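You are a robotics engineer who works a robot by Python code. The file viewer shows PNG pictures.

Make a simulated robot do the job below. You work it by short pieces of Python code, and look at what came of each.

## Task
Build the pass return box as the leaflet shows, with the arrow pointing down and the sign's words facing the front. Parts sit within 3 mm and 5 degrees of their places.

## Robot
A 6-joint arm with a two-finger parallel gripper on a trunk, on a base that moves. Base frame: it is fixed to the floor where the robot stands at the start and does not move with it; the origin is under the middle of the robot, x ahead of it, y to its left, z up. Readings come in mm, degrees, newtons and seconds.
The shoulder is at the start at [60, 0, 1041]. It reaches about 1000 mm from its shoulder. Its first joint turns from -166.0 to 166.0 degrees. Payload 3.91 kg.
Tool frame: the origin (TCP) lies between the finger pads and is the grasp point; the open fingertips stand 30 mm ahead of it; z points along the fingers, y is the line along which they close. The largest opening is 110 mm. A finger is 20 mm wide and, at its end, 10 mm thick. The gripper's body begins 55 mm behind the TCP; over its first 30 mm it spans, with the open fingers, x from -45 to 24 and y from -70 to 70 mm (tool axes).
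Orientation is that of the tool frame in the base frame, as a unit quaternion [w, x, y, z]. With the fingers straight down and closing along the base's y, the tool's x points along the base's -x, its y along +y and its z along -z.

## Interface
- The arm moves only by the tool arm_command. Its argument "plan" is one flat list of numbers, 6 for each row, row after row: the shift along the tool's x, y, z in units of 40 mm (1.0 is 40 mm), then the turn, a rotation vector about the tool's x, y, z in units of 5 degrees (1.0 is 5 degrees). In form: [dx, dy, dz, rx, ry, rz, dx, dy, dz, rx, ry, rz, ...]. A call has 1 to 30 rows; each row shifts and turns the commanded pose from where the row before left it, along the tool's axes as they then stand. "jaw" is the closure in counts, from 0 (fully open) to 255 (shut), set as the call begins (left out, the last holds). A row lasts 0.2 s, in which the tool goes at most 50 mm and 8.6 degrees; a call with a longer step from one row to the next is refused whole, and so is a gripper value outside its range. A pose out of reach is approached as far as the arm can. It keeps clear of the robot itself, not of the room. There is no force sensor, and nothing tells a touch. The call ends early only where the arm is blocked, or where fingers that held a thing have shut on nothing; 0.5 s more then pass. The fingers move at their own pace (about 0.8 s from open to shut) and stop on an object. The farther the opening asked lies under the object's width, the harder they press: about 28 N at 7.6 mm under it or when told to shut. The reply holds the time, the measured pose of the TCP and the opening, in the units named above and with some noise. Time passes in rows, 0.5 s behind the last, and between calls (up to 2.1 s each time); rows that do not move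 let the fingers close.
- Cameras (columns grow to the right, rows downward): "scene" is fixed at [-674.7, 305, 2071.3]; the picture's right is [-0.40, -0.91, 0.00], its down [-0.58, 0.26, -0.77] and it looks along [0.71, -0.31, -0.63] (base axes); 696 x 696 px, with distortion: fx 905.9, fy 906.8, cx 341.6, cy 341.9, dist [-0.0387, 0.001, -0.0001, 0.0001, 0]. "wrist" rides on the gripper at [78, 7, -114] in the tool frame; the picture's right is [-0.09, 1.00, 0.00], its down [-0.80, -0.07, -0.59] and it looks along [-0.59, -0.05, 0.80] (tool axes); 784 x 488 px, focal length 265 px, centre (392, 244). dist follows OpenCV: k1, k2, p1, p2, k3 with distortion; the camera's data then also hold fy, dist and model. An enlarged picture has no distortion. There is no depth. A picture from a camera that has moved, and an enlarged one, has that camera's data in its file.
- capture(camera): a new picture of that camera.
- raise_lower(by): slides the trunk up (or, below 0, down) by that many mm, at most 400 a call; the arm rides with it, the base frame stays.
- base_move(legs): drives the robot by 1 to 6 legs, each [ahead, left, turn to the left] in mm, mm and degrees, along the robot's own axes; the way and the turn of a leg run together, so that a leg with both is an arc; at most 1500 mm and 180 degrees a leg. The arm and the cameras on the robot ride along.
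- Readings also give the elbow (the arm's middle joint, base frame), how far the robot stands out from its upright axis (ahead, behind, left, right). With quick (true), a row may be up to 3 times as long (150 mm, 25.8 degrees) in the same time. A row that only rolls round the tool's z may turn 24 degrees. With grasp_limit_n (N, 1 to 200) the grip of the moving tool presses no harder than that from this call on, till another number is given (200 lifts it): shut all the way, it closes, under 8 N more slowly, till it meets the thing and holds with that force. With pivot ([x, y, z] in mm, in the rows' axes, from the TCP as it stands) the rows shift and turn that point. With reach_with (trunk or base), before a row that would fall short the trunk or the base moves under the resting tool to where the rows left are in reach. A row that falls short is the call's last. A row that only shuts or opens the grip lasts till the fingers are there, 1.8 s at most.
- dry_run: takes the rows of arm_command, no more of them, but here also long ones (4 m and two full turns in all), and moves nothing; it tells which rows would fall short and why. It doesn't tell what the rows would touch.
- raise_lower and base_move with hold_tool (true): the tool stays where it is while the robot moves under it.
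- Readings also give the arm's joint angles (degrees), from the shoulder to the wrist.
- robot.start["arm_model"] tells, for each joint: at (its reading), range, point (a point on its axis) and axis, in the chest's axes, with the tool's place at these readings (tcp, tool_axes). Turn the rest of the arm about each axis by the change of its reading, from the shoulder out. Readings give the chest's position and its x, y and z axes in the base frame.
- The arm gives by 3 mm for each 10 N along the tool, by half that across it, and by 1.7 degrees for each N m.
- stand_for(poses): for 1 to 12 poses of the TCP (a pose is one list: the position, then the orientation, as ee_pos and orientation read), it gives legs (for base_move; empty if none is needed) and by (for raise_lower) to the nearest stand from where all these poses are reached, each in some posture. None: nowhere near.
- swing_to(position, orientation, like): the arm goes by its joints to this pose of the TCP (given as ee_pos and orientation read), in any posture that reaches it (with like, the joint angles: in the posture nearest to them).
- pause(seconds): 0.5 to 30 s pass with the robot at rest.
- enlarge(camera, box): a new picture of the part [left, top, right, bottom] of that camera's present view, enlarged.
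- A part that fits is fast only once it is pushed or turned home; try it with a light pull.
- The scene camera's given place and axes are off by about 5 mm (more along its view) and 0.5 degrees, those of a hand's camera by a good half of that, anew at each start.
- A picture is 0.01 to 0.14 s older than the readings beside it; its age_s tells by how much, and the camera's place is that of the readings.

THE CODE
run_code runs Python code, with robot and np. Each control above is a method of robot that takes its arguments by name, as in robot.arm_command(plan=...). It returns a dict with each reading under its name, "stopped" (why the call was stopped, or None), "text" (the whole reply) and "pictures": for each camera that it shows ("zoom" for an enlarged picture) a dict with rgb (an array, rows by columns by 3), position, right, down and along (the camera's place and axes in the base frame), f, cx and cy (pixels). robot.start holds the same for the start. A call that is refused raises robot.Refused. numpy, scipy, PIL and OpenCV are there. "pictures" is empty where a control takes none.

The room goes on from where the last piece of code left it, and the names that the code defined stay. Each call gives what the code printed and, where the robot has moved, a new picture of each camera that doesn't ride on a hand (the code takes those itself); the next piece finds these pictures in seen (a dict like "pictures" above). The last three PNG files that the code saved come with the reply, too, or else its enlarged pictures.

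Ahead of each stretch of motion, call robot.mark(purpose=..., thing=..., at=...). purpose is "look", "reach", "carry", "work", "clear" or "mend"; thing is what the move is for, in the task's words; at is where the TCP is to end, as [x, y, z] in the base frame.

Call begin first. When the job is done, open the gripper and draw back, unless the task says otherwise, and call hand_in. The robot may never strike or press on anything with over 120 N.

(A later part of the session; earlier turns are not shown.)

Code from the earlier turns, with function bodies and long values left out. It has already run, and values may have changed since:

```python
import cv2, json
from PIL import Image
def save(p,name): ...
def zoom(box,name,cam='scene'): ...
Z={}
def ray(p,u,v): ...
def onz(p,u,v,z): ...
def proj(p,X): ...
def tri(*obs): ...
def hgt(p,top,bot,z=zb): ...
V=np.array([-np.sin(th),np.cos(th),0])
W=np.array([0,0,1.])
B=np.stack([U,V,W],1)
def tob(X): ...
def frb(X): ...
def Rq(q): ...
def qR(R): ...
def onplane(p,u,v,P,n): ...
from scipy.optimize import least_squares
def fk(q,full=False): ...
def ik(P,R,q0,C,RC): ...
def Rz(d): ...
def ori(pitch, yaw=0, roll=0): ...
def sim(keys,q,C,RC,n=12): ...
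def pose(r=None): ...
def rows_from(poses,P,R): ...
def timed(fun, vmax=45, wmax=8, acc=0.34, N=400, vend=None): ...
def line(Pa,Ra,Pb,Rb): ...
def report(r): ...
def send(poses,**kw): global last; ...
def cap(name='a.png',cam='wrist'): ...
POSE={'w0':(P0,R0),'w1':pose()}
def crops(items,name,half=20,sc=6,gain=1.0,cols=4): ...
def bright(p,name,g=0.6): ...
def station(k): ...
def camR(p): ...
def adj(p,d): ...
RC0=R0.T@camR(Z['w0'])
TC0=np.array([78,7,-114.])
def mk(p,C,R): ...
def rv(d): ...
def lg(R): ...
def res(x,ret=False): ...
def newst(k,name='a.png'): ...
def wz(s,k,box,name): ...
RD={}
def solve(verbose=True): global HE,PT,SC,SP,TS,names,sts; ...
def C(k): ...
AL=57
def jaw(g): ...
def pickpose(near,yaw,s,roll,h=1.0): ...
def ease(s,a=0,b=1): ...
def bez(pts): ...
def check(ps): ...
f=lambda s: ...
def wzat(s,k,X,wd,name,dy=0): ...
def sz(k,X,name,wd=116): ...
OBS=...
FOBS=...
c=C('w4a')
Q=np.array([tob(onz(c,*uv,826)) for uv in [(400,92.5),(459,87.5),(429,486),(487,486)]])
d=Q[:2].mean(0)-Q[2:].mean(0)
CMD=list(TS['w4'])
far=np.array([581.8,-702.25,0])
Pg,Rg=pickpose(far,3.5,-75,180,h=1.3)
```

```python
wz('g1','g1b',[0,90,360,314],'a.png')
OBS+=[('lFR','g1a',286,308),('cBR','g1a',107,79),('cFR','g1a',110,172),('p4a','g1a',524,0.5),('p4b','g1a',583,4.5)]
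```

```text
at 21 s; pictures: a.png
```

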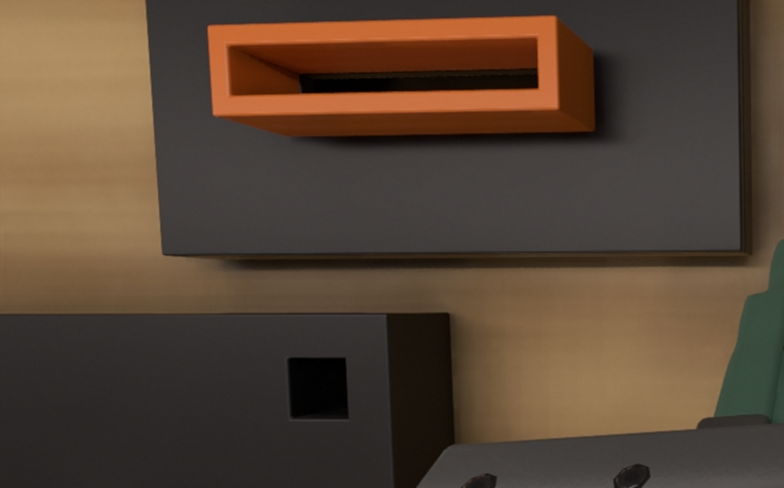

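```python
OBS+=[('lFL','g1b',162,253.5),('cBL','g1b',207.5,26),('cFL','g1b',212.5,116),('hBR','g1b',318,388.5),('bBR','g1b',387,313)]
OBS=[o for o in OBS if o[:2] not in[('cFL','w2lid'),('bBR','base2')]]
solve()
print('true-cmd',tob(TS['g1'][0]-CMD[0]),tob(lg(TS['g1'][1]@CMD[1].T)))
c=C('g1a')
Q=np.array([tob(onz(c,*uv,825.3)) for uv in [(342.5,78),(399,72.5),(369,470),(425,468)]]);print(Q)
d=Q[:2].mean(0)-Q[2:].mean(0);print(np.degrees(np.arctan2(d[1],d[0])))
def fkb(r):
    RC=np.array(r['chest axes']).T;p,R=fk(r['joint angles']);return np.array(r['chest position'])+RC@p,RC@R
for k in ['w3','w4','g1']:
    p,R=fkb(RD[k]);print(k,'fk-true',tob(p-TS[k][0]),'cam-true',tob(Z[k]['position']-TS[k][1]@TC0-TS[k][0]),'ee-true',tob(POSE[k][0]-TS[k][0]))
```

```text
cost 74.88386591332673 he [ 0.84  1.04  2.62 -0.16  0.26 -0.14] sc [ 1.01  5.87 -3.72 -0.08 -0.11  0.63] -0.13723377867576259
[[-0.06 -0.24 -0.77 -0.02 -0.05  0.04]
 [ 0.77  0.77 -0.54 -0.06 -0.1  -0.  ]
 [-0.37  0.54 -0.02  0.07  0.12  0.04]
 [-0.23 -0.19 -1.73  0.07  0.06  0.01]
 [ 0.24  0.81  0.66  0.05  0.04 -0.06]
 [-0.4   0.68 -0.34  0.01 -0.05 -0.08]]
[(('bFL', 'base2'), [-1.8, -0.4]), (('gL', 'rack2'), [0.6, 1.9]), (('gL', 'w0'), [0.7, 2.3]), (('brd', 'w0'), [-0.3, -2.2]), (('wf1', 'w0'), [1.3, 2.6]), (('w4a', 'w4'), [2.5, -0.3]), (('w4a', 'w4'), [-2.1, -0.6])]
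bBL [ 506.89 -406.63  831.98]
bBR [ 505.33 -585.64  832.06]
bFL [ 377.84 -405.57  832.4 ]
bFR [ 376.06 -584.35  832.47]
brd [ 354.56 -210.91  808.87]
cBL [ 576.17 -552.1   841.29]
cBR [ 575.34 -639.79  841.69]
cFL [ 554.23 -552.49  841.86]
cFR [ 553.62 -639.66  841.84]
gL [ 388.83 -251.37  870.02]
gR [ 388.   -350.04  868.83]
hBL [ 486.99 -426.31  832.37]
hBR [ 485.52 -565.69  832.43]
hFL [ 397.27 -425.24  832.28]
hFR [ 395.81 -564.77  832.88]
lBL [ 638.76 -513.37  823.04]
lBR [ 636.47 -679.64  824.15]
lFL [ 522.79 -512.52  823.3 ]
lFR [ 521.19 -678.27  823.41]
oL [ 551.84 -235.74  919.85]
oR [ 551.11 -368.13  919.42]
p3a [ 581.56 -694.82  825.78]
p3b [ 582.44 -709.8   825.57]
p4a [ 599.31 -743.06  826.49]
p4b [ 598.12 -758.3   825.91]
sBL [ 385.58 -455.07  832.86]
sBR [ 384.75 -535.11  833.17]
true-cmd [ 2.1  -0.58  0.55] [ 0.12 -0.3   0.18]
[[ 581.9  -695.24  825.3 ]
 [ 582.83 -710.35  825.3 ]
 [ 476.24 -700.99  825.3 ]
 [ 476.77 -716.46  825.3 ]]
3.2064342444554517
w3 fk-true [-0.23  1.71  0.22] cam-true [ 0.41 -0.34 -0.91] ee-true [0.3  0.   1.73]
w4 fk-true [1.08 1.47 0.52] cam-true [-0.14  0.59 -0.64] ee-true [-0.69 -0.49 -0.66]
g1 fk-true [0.55 1.94 0.48] cam-true [1.04 0.59 0.05] ee-true [-0.1  -0.78  0.34]
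at 21 s; pictures: none, as the robot has not moved
```

```python
ZB=810.5;ZT=832.5;BY=-0.62
def boxpts(lo,hi,st=6):
    g=[np.linspace(a,b,max(2,int(abs(b-a)/st)+1)) for a,b in zip(lo,hi)];return np.array(np.meshgrid(*g)).reshape(3,-1).T
def hand(gap):
    h=gap/2
    L=[boxpts((-10,s*h,0),(10,s*(h+10),30),4) for s in(1,-1)]+[boxpts((-11,s*h,-55),(11,s*(h+15),1),4) for s in(1,-1)]
    L+=[boxpts((-24,-58,-105),(24,58,-55)),boxpts((-47,-30,-112),(-24,30,-75)),boxpts((-38,-38,-140),(38,38,-105),10),boxpts((-42,-50,-250),(42,50,-140),12),boxpts((64,-12,-143),(106,26,-100))]
    return np.vstack(L)
OB={'base':((376,-586,810),(507,-405,832.5)),'lid':((521,-680,810),(639,-512,824)),'chute':((553,-655,810),(632,-540,842)),
'sign':((386,-351,810),(391,-250,870)),'s2':((440,-342,810),(447,-259,920)),'s1':((494,-342,810),(500,-259,920)),'orange':((549,-369,810),(554,-235,920)),'back':((604,-369,810),(612,-235,920)),
'rail1':((362,-334,810),(635,-322,836)),'rail2':((362,-281,810),(635,-269,836)),'leaflet':((672,-750,799),(800,-330,870)),'leaflet2':((695,-750,870),(800,-330,1110)),'other':((430,-160,799),(700,200,1150))}
def clear(ps,gap,held=None,skip=()):
    out={}
    fine=[line(*a,*b)(s) for a,b in zip([tuple(CMD)]+ps[:-1],ps) for s in(0.33,0.67,1)]
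    for nm,H in [('hand',hand(gap))]+([('held',held)] if held is not None else []):
        for i,(P,R) in enumerate(fine):
            X=tob(P+H@R.T)
            for n,(lo,hi) in list(OB.items())+[('board',((300,-1000,0),(900,0,ZB)))]:
                if n in skip:continue
                d=np.linalg.norm(np.maximum(0,np.maximum(np.array(lo)-X,X-np.array(hi))),axis=1).min()
                if d<out.get((nm,n),(25,0))[0]:out[(nm,n)]=(round(float(d),1),i//3)
    print(out)
def postframe(yaw,up):
    d=B@Rz(yaw)@np.array([1.,0,0]);a,n=(-W,d) if up else (d,-W)
    return np.stack([n,np.cross(a,n),a],1)
P,R=TS['g1'];GP=(frb([582.35,-702.8,ZB+7.5])-P)@R;GR=R.T@postframe(3.4,False);print(GP,GR)
def heldpose(X,Ro):
    R=Ro@GR.T;return X-R@GP,R
def postpts(): return GP+boxpts((-7.5,-7.5,-130),(7.5,7.5,0),4)@GR.T
HOLE={k:np.r_[PT['h'+k][:2],ZT] for k in['BR','FR','BL','FL']}
def carry_post(hole,yaw0,roll0,ctrl,h=10):
    Pe,Re=heldpose(HOLE[hole]+[0,0,h],postframe(BY,True));Ps,Rs=CMD
    d0=lg(Rs@ori(AL,yaw0,roll0).T);d1=lg(Re@ori(90-AL,BY,0).T)
    fp=bez([Ps]+[Ps+frb(c) for c in ctrl[0]]+[Pe+frb(c) for c in ctrl[1]]+[Pe])
    def f(s):
        t=min(1,max(0,(s-0.07)/0.85))
        return fp(s),rv(d0*(1-t)+d1*t)@ori(AL+(90-2*AL)*t,yaw0+(BY-yaw0)*t,roll0*(1-t))
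    return timed(f,vmax=35,wmax=8.4,acc=0.4)
CMD=list(TS['g1'])
ps=carry_post('BR',3.4,180,([(0,0,110)],[(0,0,70)]));check(ps);clear(ps,15,postpts());print(tob(ps[-1][0]))
```

```text
[54.5   0.17 65.31] [[-0.55  0.    0.84]
 [ 0.   -1.    0.  ]
 [ 0.84  0.    0.55]]
24 rows; q min [ 5.13  2.95 64.85  7.89 30.86 -9.85  0.  ] max [ 22.69  23.45  89.6   17.02  62.21 148.78   0.  ] step [1.13 1.17 2.03 0.81 2.58 7.94 0.  ]
every row is in reach
{('hand', 'lid'): (8.9, 0), ('hand', 'board'): (6.2, 0), ('held', 'lid'): (13.5, 1), ('held', 'board'): (4.6, 0), ('held', 'chute'): (22.3, 3), ('held', 'base'): (10.0, 23)}
[ 460.86 -565.16  923.91]
at 21 s; pictures: scene
```

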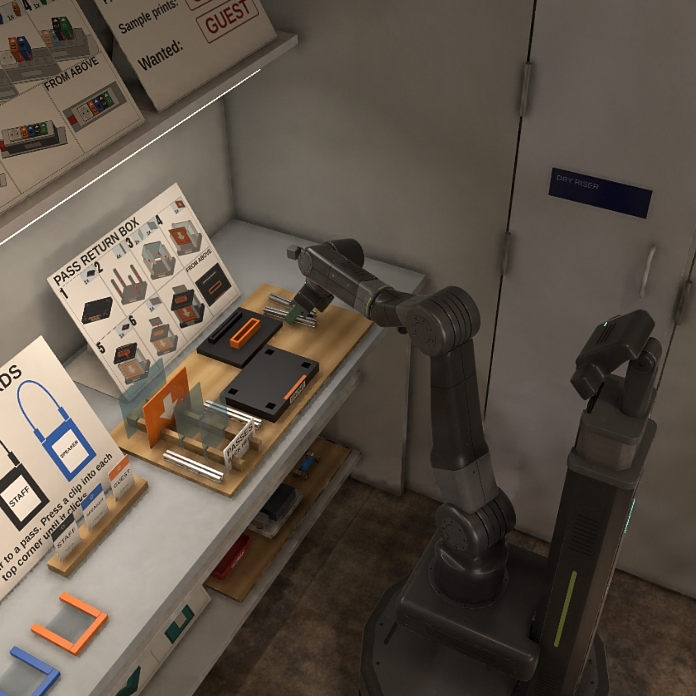

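```python
robot.mark(purpose='carry',thing='first post',at=(ps[-1][0]-[0,0,24]).tolist())
send(ps)
newst('h1','a.png')
wzat('h1','h1a',HOLE['BR']+[0,0,5],131,'b.png')
sz('sh1',HOLE['BR']+[0,0,55],'c.png')
```

```text
t 26.8 stop None P(b) [ 460.44 -564.05  923.6 ] err [-0.42  1.11 -0.31] rot err [ 0.17  0.03 -0.22] gap 15.5 q [4.5, 3.2, 0.0, 89.7, 6.9, 30.6, -8.4]
h1 [ 460.44 -564.05  923.6 ] cam [  77.65    6.82 -112.26] [ 0.12  0.1  -0.12]
at 27 s; pictures: scene, a.png, b.png, c.png
```

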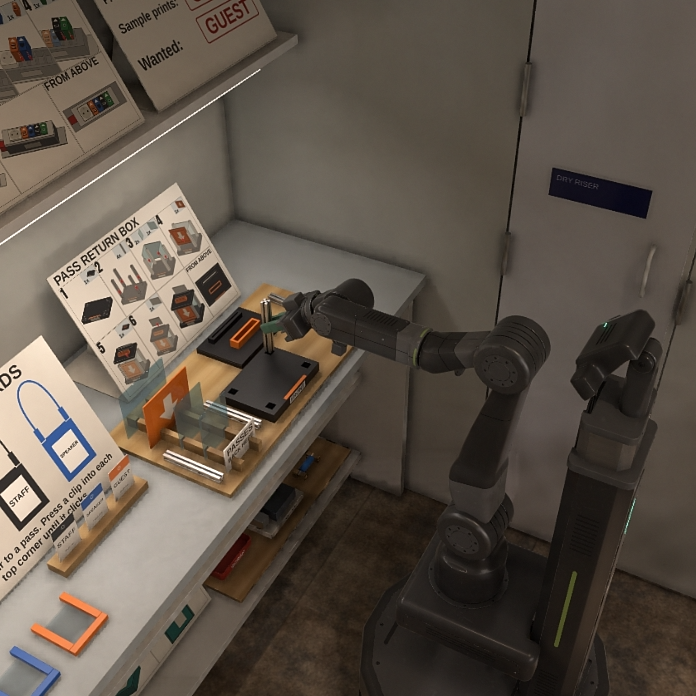

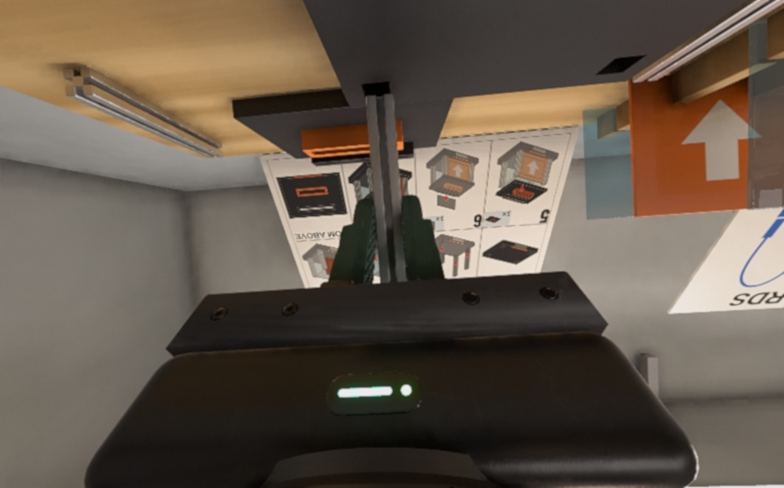

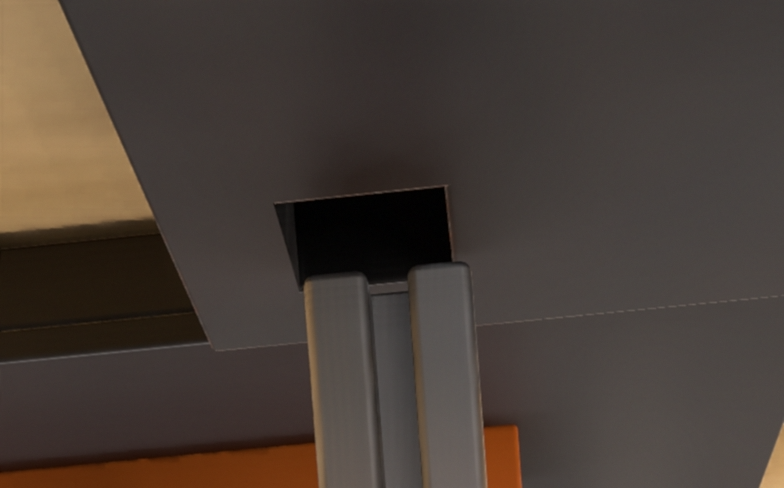

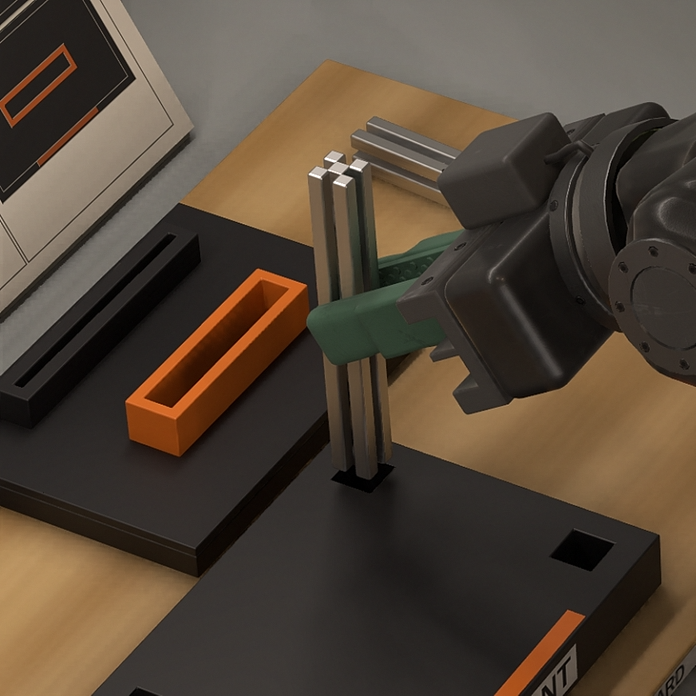

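```python
def overlay(k,segs,name,box=None,sc=2,g=0.7,cam=None):
    c=cam or C(k);im=(255*(Z[k]['rgb']/255.)**g).astype(np.uint8)
    box=box or [0,0,im.shape[1],im.shape[0]]
    M=np.array([[sc,0,-box[0]*sc],[0,sc,-box[1]*sc]],float)
    im=cv2.warpAffine(im,M,(int((box[2]-box[0])*sc),int((box[3]-box[1])*sc)),flags=cv2.INTER_CUBIC)
    for A,Bb,col in segs:
        a,b=[tuple(np.round((proj(c,X)-box[:2])*sc*16).astype(int)) for X in(A,Bb)]
        cv2.line(im,a,b,col,1,cv2.LINE_AA,4)
    Image.fromarray(im).save(name)
def boxsegs(X,R,lo,hi,col=(0,255,0)):
    c=[X+R@np.array([x,y,z]) for x in(lo[0],hi[0]) for y in(lo[1],hi[1]) for z in(lo[2],hi[2])]
    return [(c[i],c[j],col) for i in range(8) for j in range(i) if bin(i^j).count('1')==1]
RB=B@Rz(BY)
def holesegs(): return sum([boxsegs(HOLE[k],RB,(-8.5,-8.5,0),(8.5,8.5,0),(255,0,255)) for k in HOLE],[])
def locate(s,obs,w=1.2):
    P0_,R0_=POSE[s]
    def f(d):
        P,R=P0_+d[:3],R0_@rv(d[3:]);r=[]
        for k,X,u,v in obs:r.append((proj(mk(Z[k],P+R@(TC0+HE[:3]),R@rv(HE[3:])@RC0),X)-(u,v))/(w*max(0.5,Z[k]['f']/1200)))
        return np.concatenate(r+[d[:3]/.8,d[3:]/.1,(P+R@TC0-Z[s]['position'])/.6,lg((R@RC0).T@camR(Z[s]))/.12])
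    q=least_squares(f,np.zeros(6));TS[s]=(P0_+q.x[:3],R0_@rv(q.x[3:]))
    print('res',q.fun[:2*len(obs)],'true-ee',tob(q.x[:3]),'true-cmd',tob(TS[s][0]-CMD[0]),tob(lg(TS[s][1]@CMD[1].T)))
def hc(h,a,b): return HOLE[h]+RB@np.array([a*8.5,b*8.5,0])
locate('h1',[('h1a',hc('BR',-1,-1),274,203),('h1a',hc('BR',-1,1),448,185),('h1a',hc('BR',1,-1),301,291),('h1a',PT['bBR'],214,350),('h1a',PT['cFL'],519,426),('h1',HOLE['BL'],621.5,65),('h1',PT['oR'],635,216)])
P,R=TS['h1'];print('post-hole',tob(P+R@GP-HOLE['BR']),tob(lg(R@GR@postframe(BY,True).T)))
sg=boxsegs(P+R@GP,R@GR,(-7.5,-7.5,-130),(7.5,7.5,0))+holesegs()
overlay('h1a',sg,'a.png',[200,150,560,400],2.5)
overlay('sh1',sg,'b.png',[300,400,420,520],6)
overlay('sh1',sg,'c.png',[280,120,400,240],6)
```

```text
res [ -0.7   -8.61   0.78  -9.3   -0.51 -10.3    2.59 -12.95   3.32  63.5   -5.45  -5.61  -3.08  -8.22] true-ee [-4.98  0.89 -0.03] true-cmd [-5.4   2.   -0.34] [ 0.26 -1.26 -0.53]
post-hole [-3.62  2.13 10.22] [ 0.26 -1.26 -0.53]
at 27 s; pictures: a.png, b.png, c.png
```

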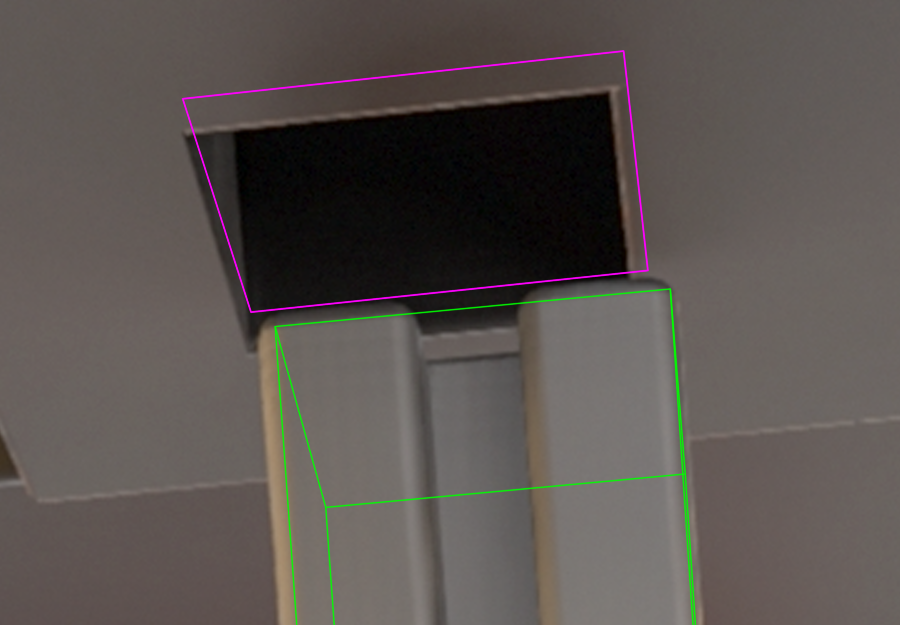

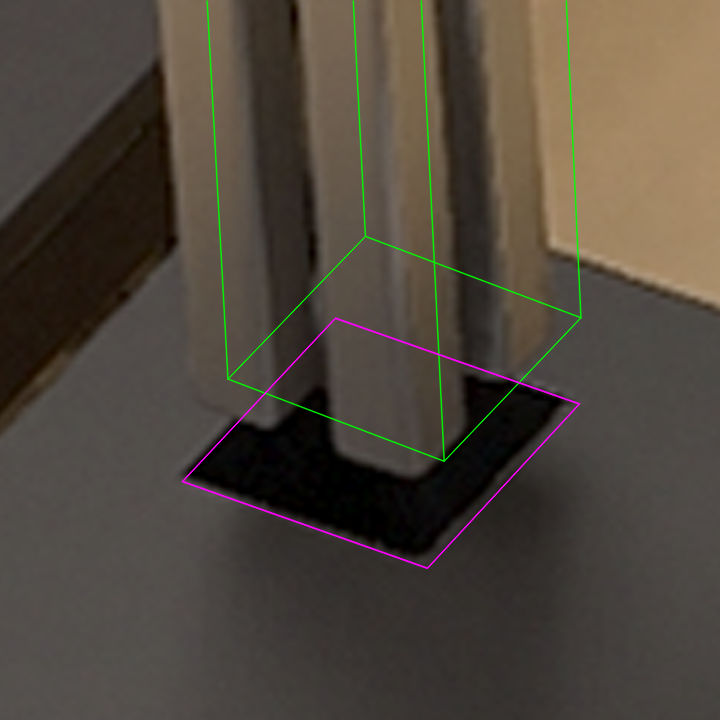

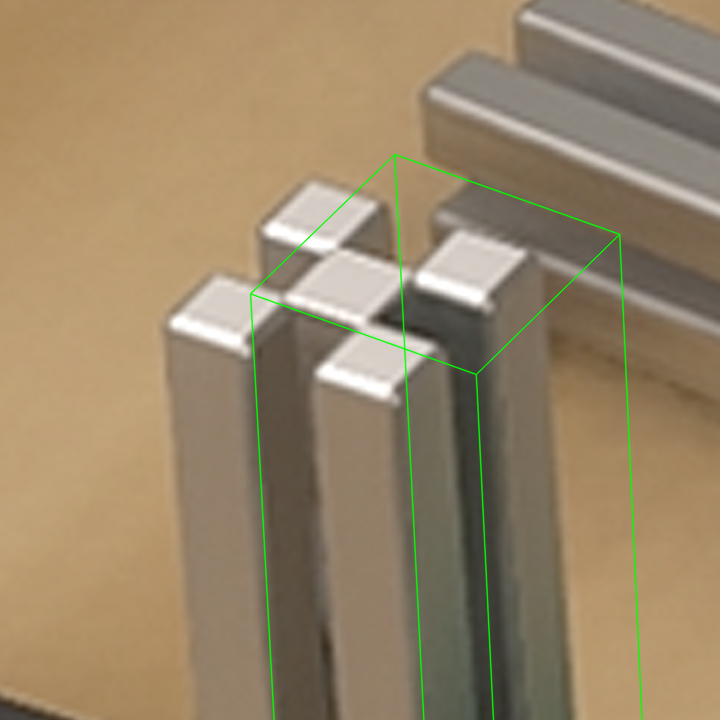

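```python
locate('h1',[('h1a',hc('BR',-1,-1),273,202.5),('h1a',hc('BR',-1,1),449,184),('h1a',hc('BR',1,-1),299,292),('h1a',PT['bBR'],214,350.5),('h1',HOLE['BL'],621.5,65),('h1',PT['oR'],635,216)])
P,R=TS['h1'];print('post-hole',tob(P+R@GP-HOLE['BR']),tob(lg(R@GR@postframe(BY,True).T)))
sg=boxsegs(P+R@GP,R@GR,(-7.5,-7.5,-130),(7.5,7.5,0))+holesegs()
overlay('h1a',sg,'a.png',[200,150,560,400],2.5)
overlay('sh1',sg,'b.png',[300,400,420,520],6)
overlay('sh1',sg,'c.png',[280,120,400,240],6)
```

```text
res [-0.99 -0.2   1.2  -0.13 -0.35 -0.16  0.41 -1.3  -1.2   0.53  1.94  1.02] true-ee [-0.1   0.69 -2.21] true-cmd [-0.52  1.8  -2.52] [ 0.2   0.16 -0.12]
post-hole [-0.74  2.04  7.41] [ 0.2   0.16 -0.12]
at 27 s; pictures: a.png, b.png, c.png
```

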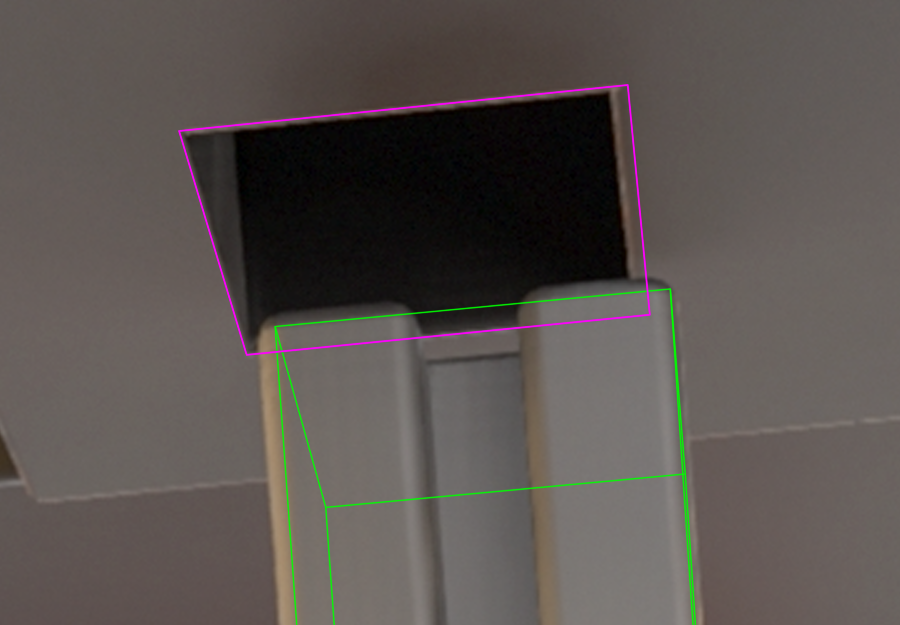

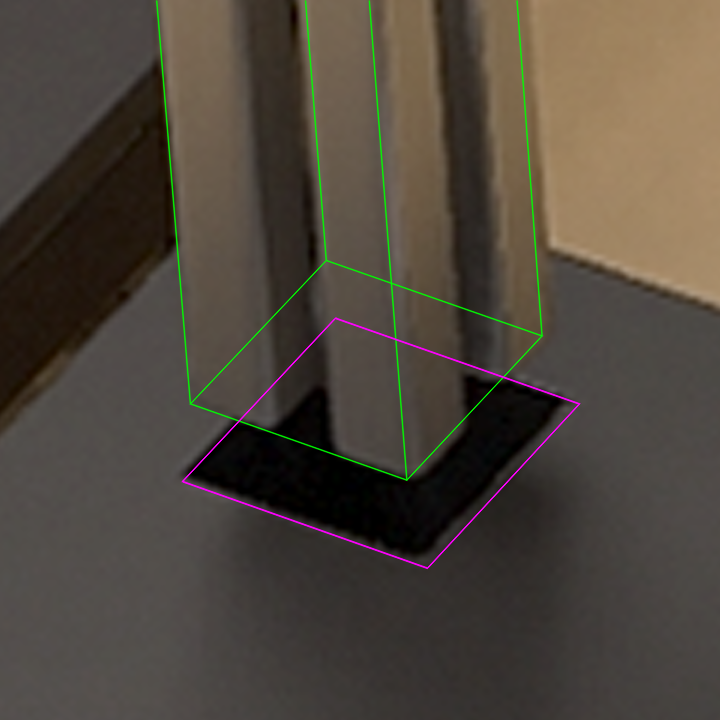

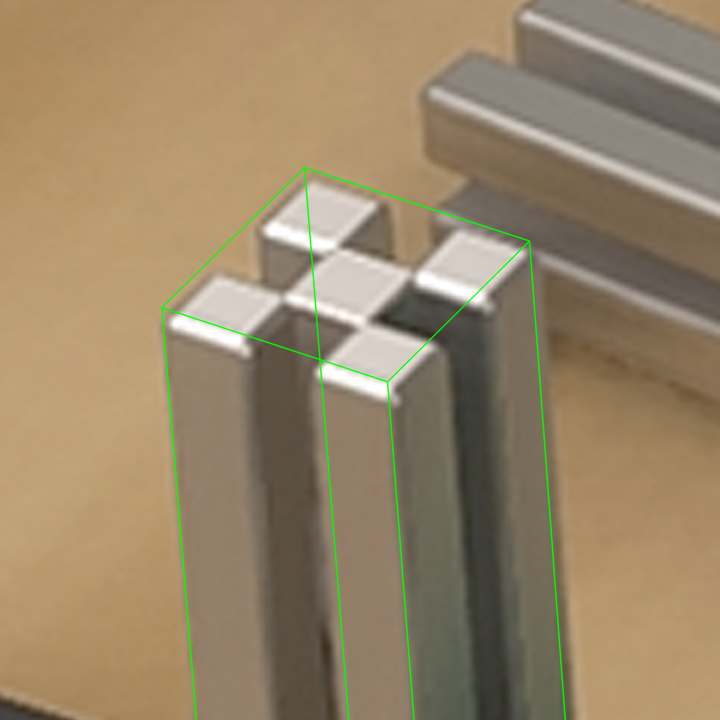

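```python
def nudge(d,rot=(0,0,0),n=1,piv=None,**kw):
    P,R=CMD;c=P if piv is None else P+R@piv;ps=[]
    for i in range(1,n+1):
        Q=rv(frb(rot)*i/n);ps.append((c+Q@(P-c)+frb(d)*i/n,Q@R))
    return send(ps,**kw)
CMD=list(TS['h1'])
GP=GP+CMD[1].T@frb([-0.4,-0.2,-0.2])
nudge((1.2,-1.9,-5),(-0.15,0,0.1),n=2,piv=GP)
newst('h2','d.png')
wzat('h2','h2a',HOLE['BR']+[0,0,5],131,'d.png')
sz('sh2',HOLE['BR']+[0,0,55],'d.png')
TS['h2']=tuple(CMD);P,R=TS['h2']
sg=boxsegs(P+R@GP,R@GR,(-7.5,-7.5,-130),(7.5,7.5,0))+holesegs()
overlay('h2a',sg,'a.png',[200,150,560,400],2.5)
overlay('sh2',sg,'b.png',[300,400,420,520],6)
overlay('sh2',sg,'c.png',[280,120,400,240],6)
```

```text
t 27.5 stop None P(b) [ 462.29 -564.61  918.6 ] err [0.75 0.48 2.21] rot err [ 0.07 -0.11 -0.11] gap 15.5 q [4.8, 3.6, 0.0, 90.2, 7.5, 29.9, -9.2]
h2 [ 462.29 -564.61  918.6 ] cam [  78.63    6.3  -112.58] [ 0.12 -0.12 -0.06]
at 28 s; pictures: scene, a.png, b.png, c.png
```

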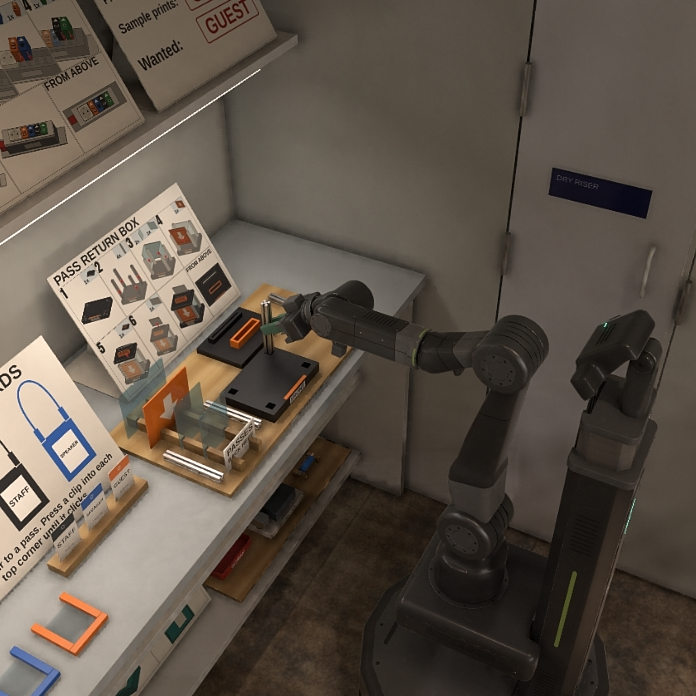

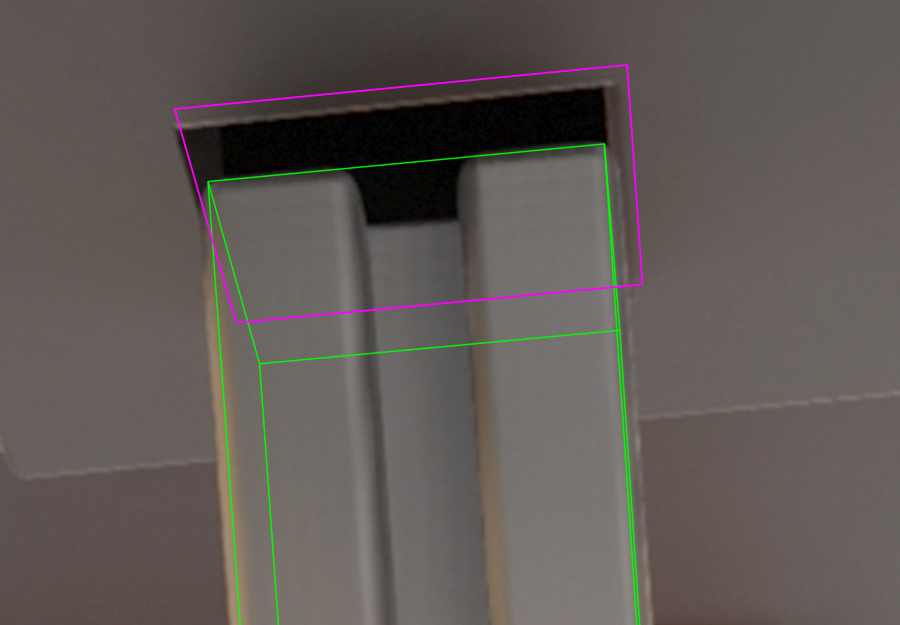

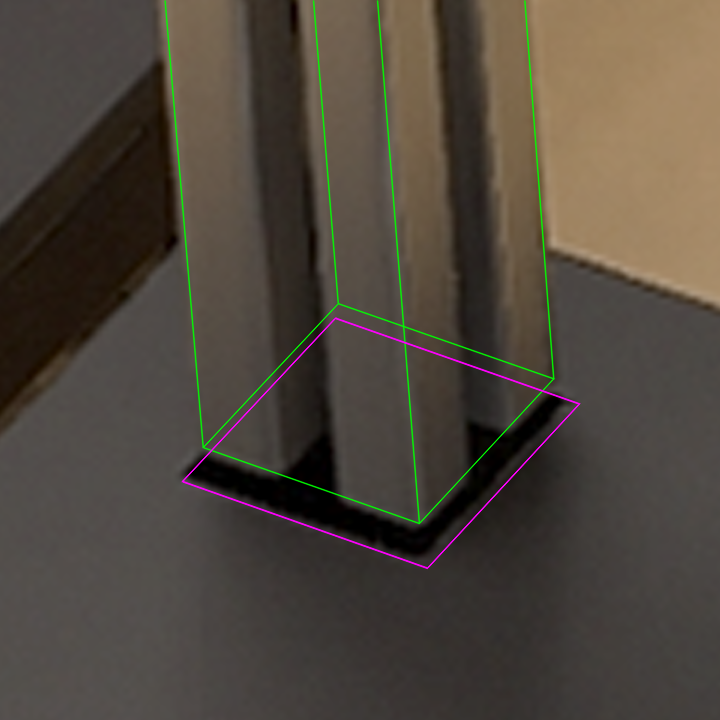

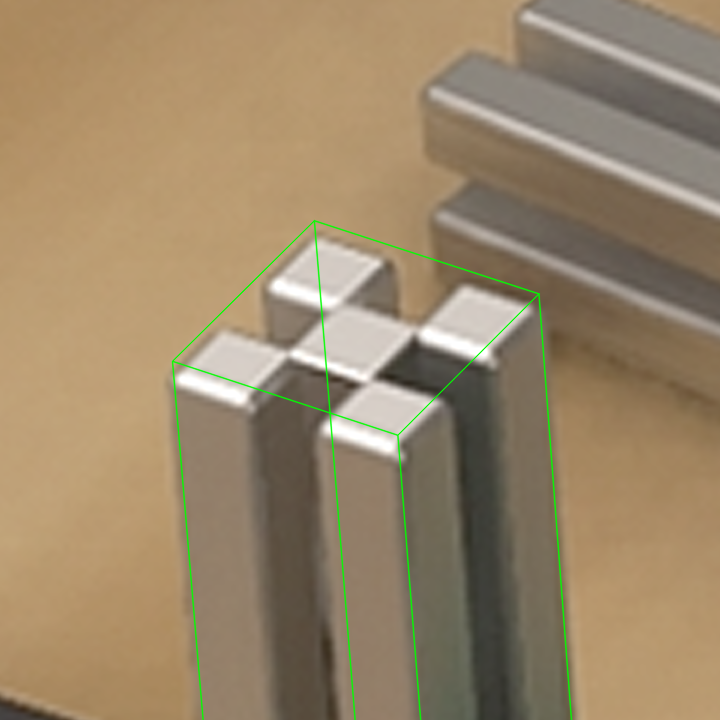

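```python
def track(ka,kb,uv,half=30,srch=70):
    a=cv2.cvtColor(Z[ka]['rgb'],cv2.COLOR_RGB2GRAY).astype(np.float32);b=cv2.cvtColor(Z[kb]['rgb'],cv2.COLOR_RGB2GRAY).astype(np.float32)
    u,v=int(uv[0]),int(uv[1]);t=a[v-half:v+half,u-half:u+half]
    l,tp=max(0,u-half-srch),max(0,v-half-srch)
    m=cv2.matchTemplate(b[tp:v+half+srch,l:u+half+srch],t,cv2.TM_CCOEFF_NORMED);_,sc,_,(x,y)=cv2.minMaxLoc(m)
    sub=lambda p,q,r:(p-r)/(2*(p-2*q+r))
    dx=sub(*m[y,x-1:x+2]) if 0<x<m.shape[1]-1 else 0;dy=sub(*m[y-1:y+2,x]) if 0<y<m.shape[0]-1 else 0
    return np.array([l+x+dx+half-u,tp+y+dy+half-v]),sc
def dz(ka,kb,X,half=24):
    c=C(ka);uv=proj(c,X);d,sc=track(ka,kb,uv,half)
    h=np.cross(W,X-c['position']);h/=np.linalg.norm(h)
    J=np.stack([proj(c,X+h)-uv,proj(c,X+W)-uv],1);o=np.linalg.solve(J,d);print('  moved side %.2f z %.2f (match %.2f)'%(o[0],o[1],sc));return o
top0=CMD[0]+CMD[1]@GP+[0,0,130];body0=CMD[0]+CMD[1]@np.array([20,55,-58])
nudge((-0.1,-0.2,-15),n=4)
sz('sh3',HOLE['BR']+[0,0,55],'a.png');dz('sh2','sh3',top0);dz('sh2','sh3',body0)
newst('h3','d.png');wzat('h3','h3a',HOLE['BR']+[0,0,5],131,'b.png')
```

```text
t 28.6 stop None P(b) [ 460.76 -565.44  902.3 ] err [-0.69 -0.15  0.91] rot err [-0.06 -0.61  0.04] gap 15.5 q [5.0, 4.0, 0.0, 92.3, 8.8, 26.9, -10.7]
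  moved side -0.86 z -15.26 (match 0.96)
  moved side 8.24 z 7.39 (match 0.74)
h3 [ 460.76 -565.44  902.3 ] cam [  78.05    7.22 -111.72] [ 0.12 -0.   -0.01]
at 29 s; pictures: scene, a.png, d.png, b.png
```

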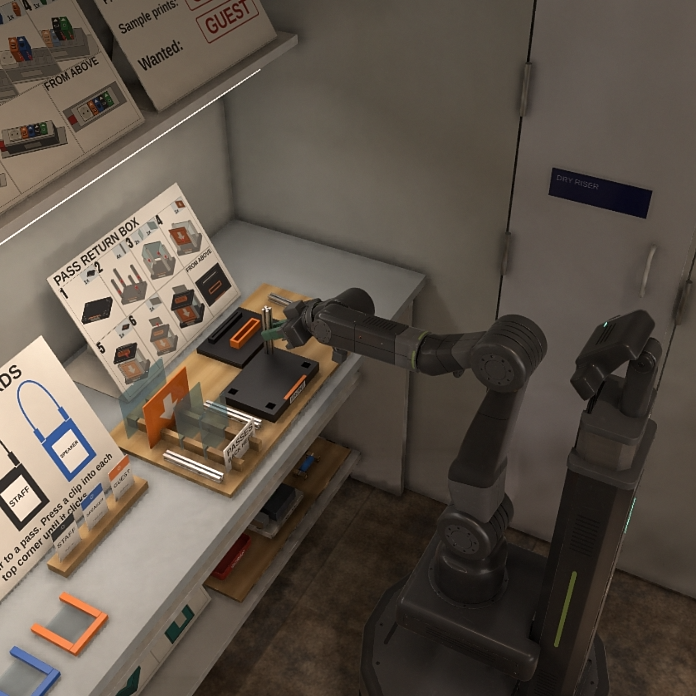

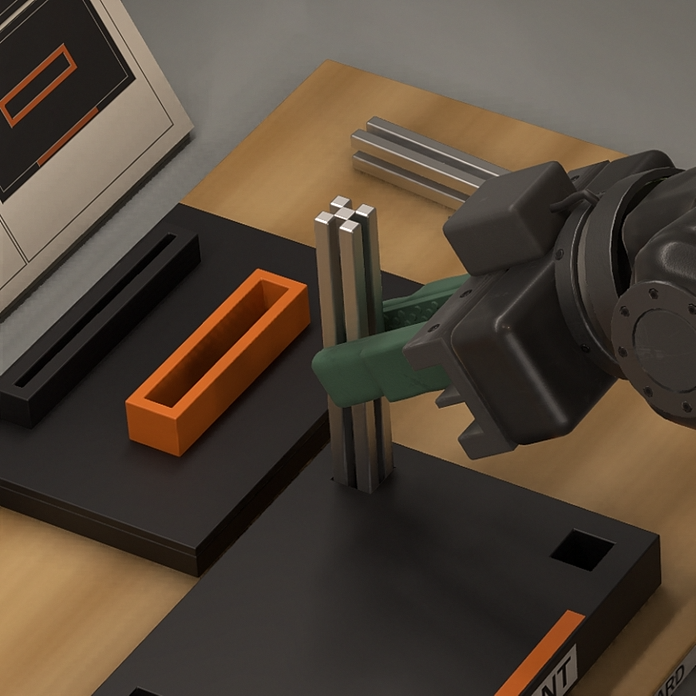

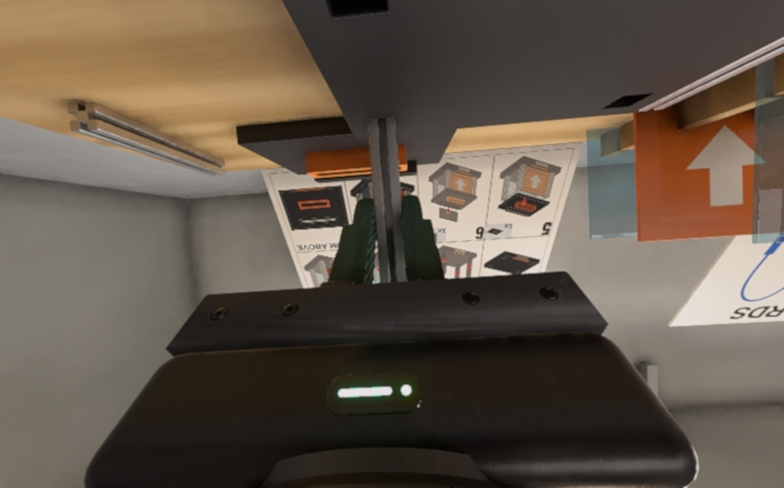

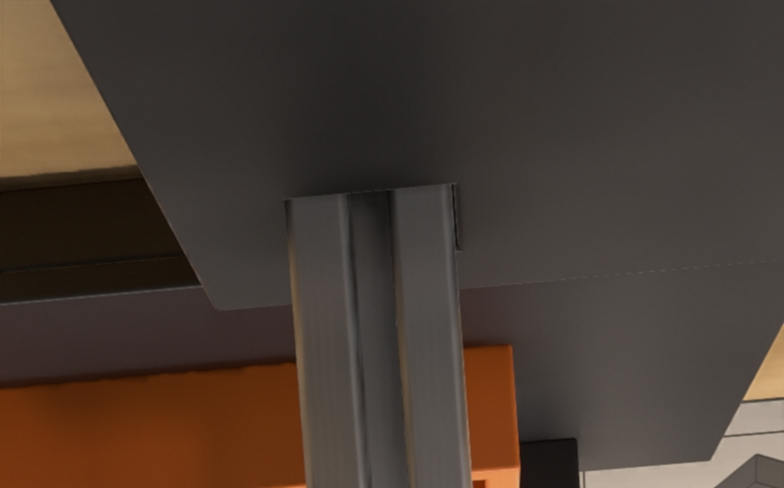

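```python
robot.mark(purpose='work',thing='first post',at=(CMD[0]-[0,0,7]).tolist())
nudge((1.8,0,-7),n=3)
sz('sh4',HOLE['BR']+[0,0,55],'a.png');dz('sh2','sh4',top0)
print(track('sh2','sh3',(462,262),25),track('sh3','sh4',(465,295),25),track('sh3','sh4',(335,380),25))
newst('h4','d.png');wzat('h4','h4a',HOLE['BR']+[0,0,5],131,'b.png')
```

```text
t 29.4 stop None P(b) [ 462.25 -565.97  897.6 ] err [-1.   -0.68  3.21] rot err [ 0.21 -0.16  0.09] gap 15.5 q [5.1, 4.4, 0.0, 92.3, 9.2, 27.0, -11.1]
  moved side -0.18 z -18.93 (match 0.95)
(array([ 6.03, 36.76], dtype=float32), 0.9124698638916016) (array([-1.86,  7.9 ], dtype=float32), 0.972707986831665) (array([-0.22,  8.6 ], dtype=float32), 0.963346540927887)
h4 [ 462.25 -565.97  897.6 ] cam [  76.97    7.39 -114.43] [ 0.02 -0.09 -0.17]
at 29 s; pictures: scene, a.png, d.png, b.png
```

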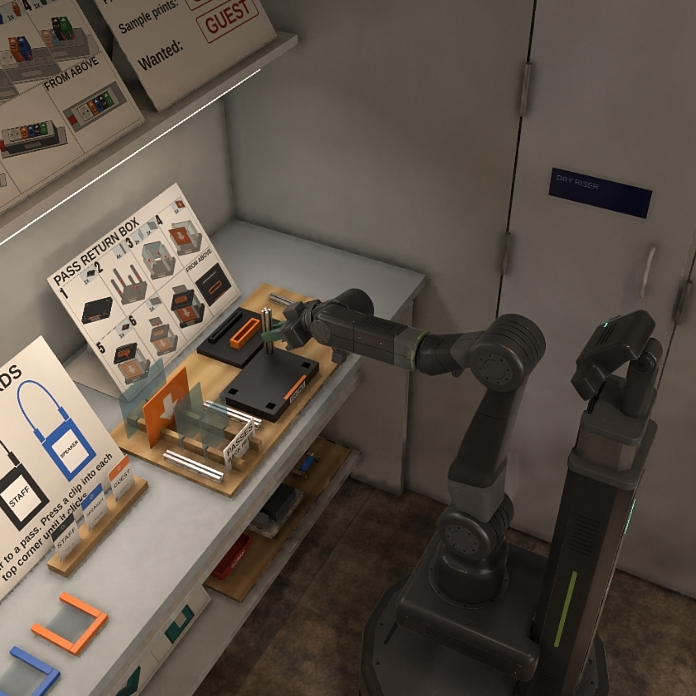

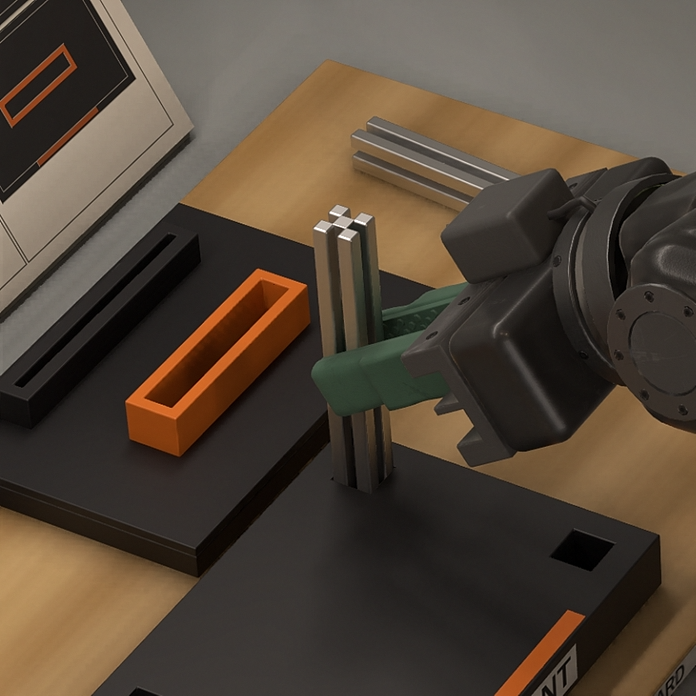

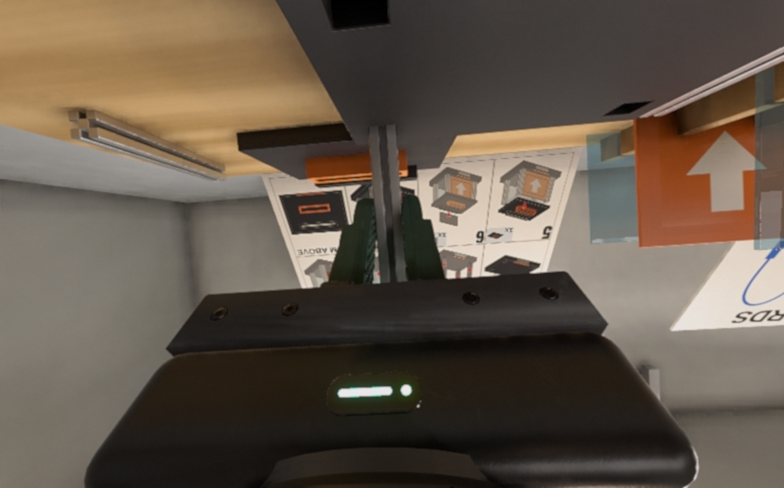

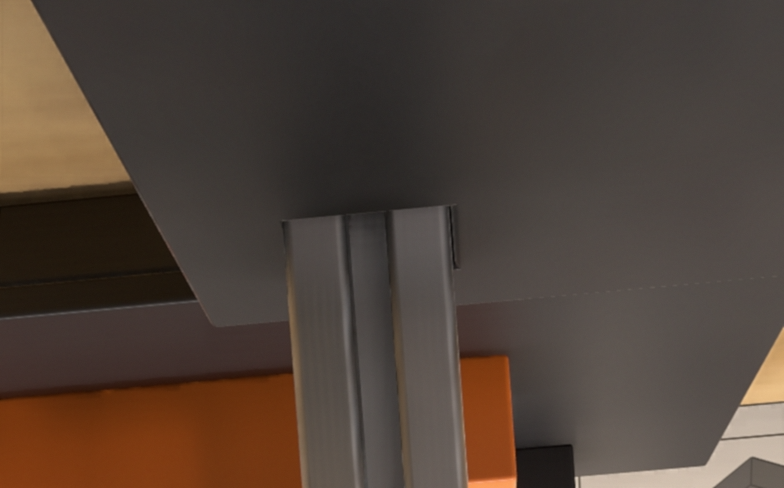

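```python
nudge((0.9,0.2,-3),n=1)
sz('sh5',HOLE['BR']+[0,0,55],'a.png');dz('sh2','sh5',top0);print(track('sh4','sh5',(335,388),25))
nudge((-3.0,0,8.0),n=2)
sz('sh6',HOLE['BR']+[0,0,55],'b.png');dz('sh2','sh6',top0);print(track('sh4','sh6',(335,388),25));dz('sh2','sh6',HOLE['FR'],40)
```

```text
t 29.8 stop None P(b) [ 462.09 -565.84  897.5 ] err [-2.05 -0.76  6.11] rot err [ 0.06 -0.27  0.05] gap 15.5 q [5.0, 4.5, 0.0, 92.5, 9.0, 26.7, -10.9]
  moved side -0.16 z -19.07 (match 0.97)
(array([0.02, 0.21], dtype=float32), 0.9903157353401184)
t 30.6 stop None P(b) [ 460.98 -566.12  900.6 ] err [-0.16 -1.04  1.21] rot err [ 0.11 -0.13  0.04] gap 15.5 q [5.1, 4.1, 0.0, 92.2, 8.8, 27.2, -10.6]
  moved side -0.82 z -16.71 (match 0.94)
(array([ 1.65, -5.25], dtype=float32), 0.9667131304740906)
  moved side -0.42 z -0.09 (match 0.99)
at 31 s; pictures: scene, a.png, b.png
```

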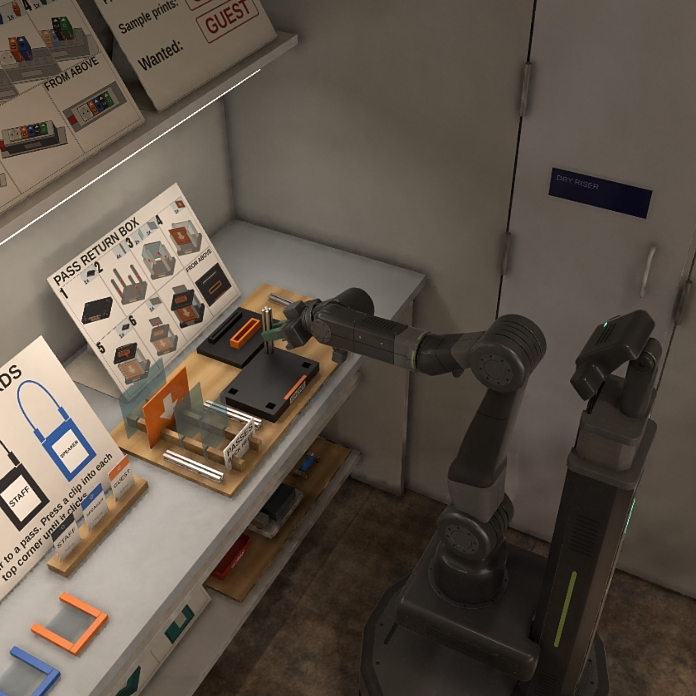

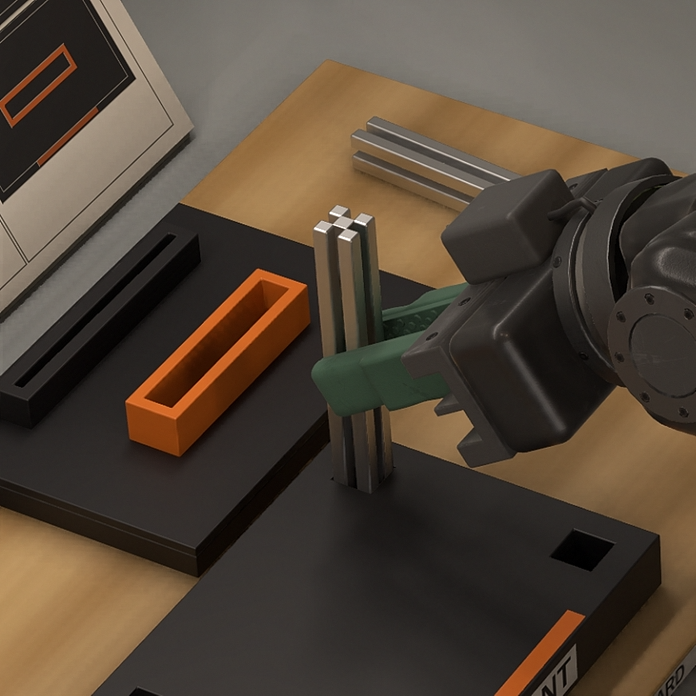

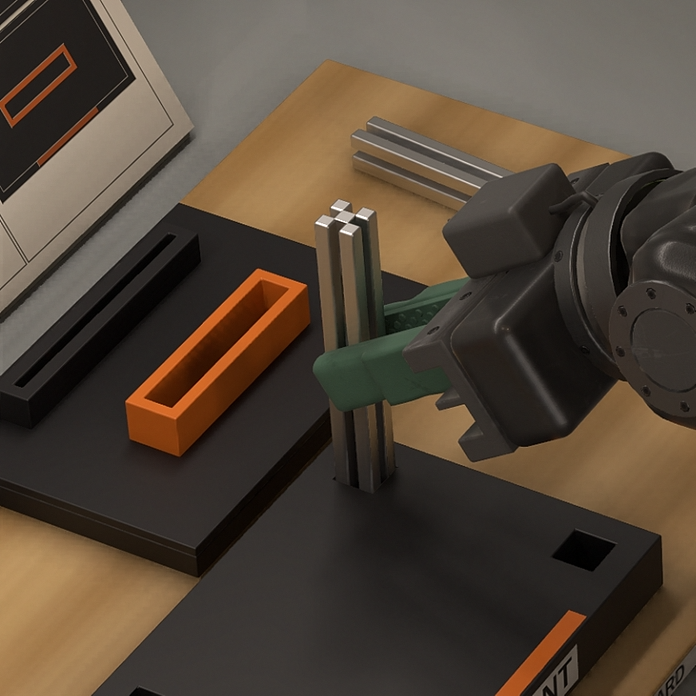

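```python
for uv in [(583,550),(655,540),(575,620),(420,452),(250,525),(362,490),(650,590),(180,415)]:
    print(uv,track('sh2','sh5',uv,16,20),track('sh5','sh6',uv,16,20))
Z['base3']=zoom([213,325,329,441],'a.png')
for k in ['hFL','hBL','hFR','bFL','bFR']:print(k,end='');dz('base2','base3',PT[k],36)
newst('h6','d.png');wzat('h6','h6a',HOLE['BR']+[0,0,5],131,'b.png')
```

```text
(583, 550) (array([ 0.07, -0.03], dtype=float32), 0.9926601052284241) (array([1.04, 0.13], dtype=float32), 0.9767798185348511)
(655, 540) (array([ 0.06, -0.02], dtype=float32), 0.9979456663131714) (array([1.69, 0.6 ], dtype=float32), 0.9845094680786133)
(575, 620) (array([0.12, 0.09], dtype=float32), 0.9970530867576599) (array([1.23, 0.29], dtype=float32), 0.9918801188468933)
(420, 452) (array([ 0.06, -0.01], dtype=float32), 0.9985443949699402) (array([ 2.39, -0.11], dtype=float32), 0.9973912835121155)
(250, 525) (array([ 0.95, -1.05], dtype=float32), 0.9970933198928833) (array([ 9.83, -9.19], dtype=float32), 0.9901213645935059)
(362, 490) (array([0.34, 5.22], dtype=float32), 0.7343412637710571) (array([ 1.93, -0.25], dtype=float32), 0.9693960547447205)
(650, 590) (array([0.09, 0.06], dtype=float32), 0.9961293339729309) (array([ 1.69, -0.1 ], dtype=float32), 0.9802964925765991)
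(180, 415) (array([-0.01, -0.01], dtype=float32), 0.9994414448738098) (array([-0.  , -0.01], dtype=float32), 0.9993426203727722)
hFL  moved side -0.11 z 0.04 (match 1.00)
hBL  moved side -0.33 z 0.29 (match 0.99)
hFR  moved side -0.41 z -0.10 (match 0.98)
bFL  moved side -0.05 z 0.03 (match 1.00)
bFR  moved side -0.61 z -0.27 (match 0.99)
h6 [ 460.98 -566.12  900.6 ] cam [  76.44    8.   -112.77] [-0.11 -0.16 -0.08]
at 31 s; pictures: a.png, d.png, b.png
```

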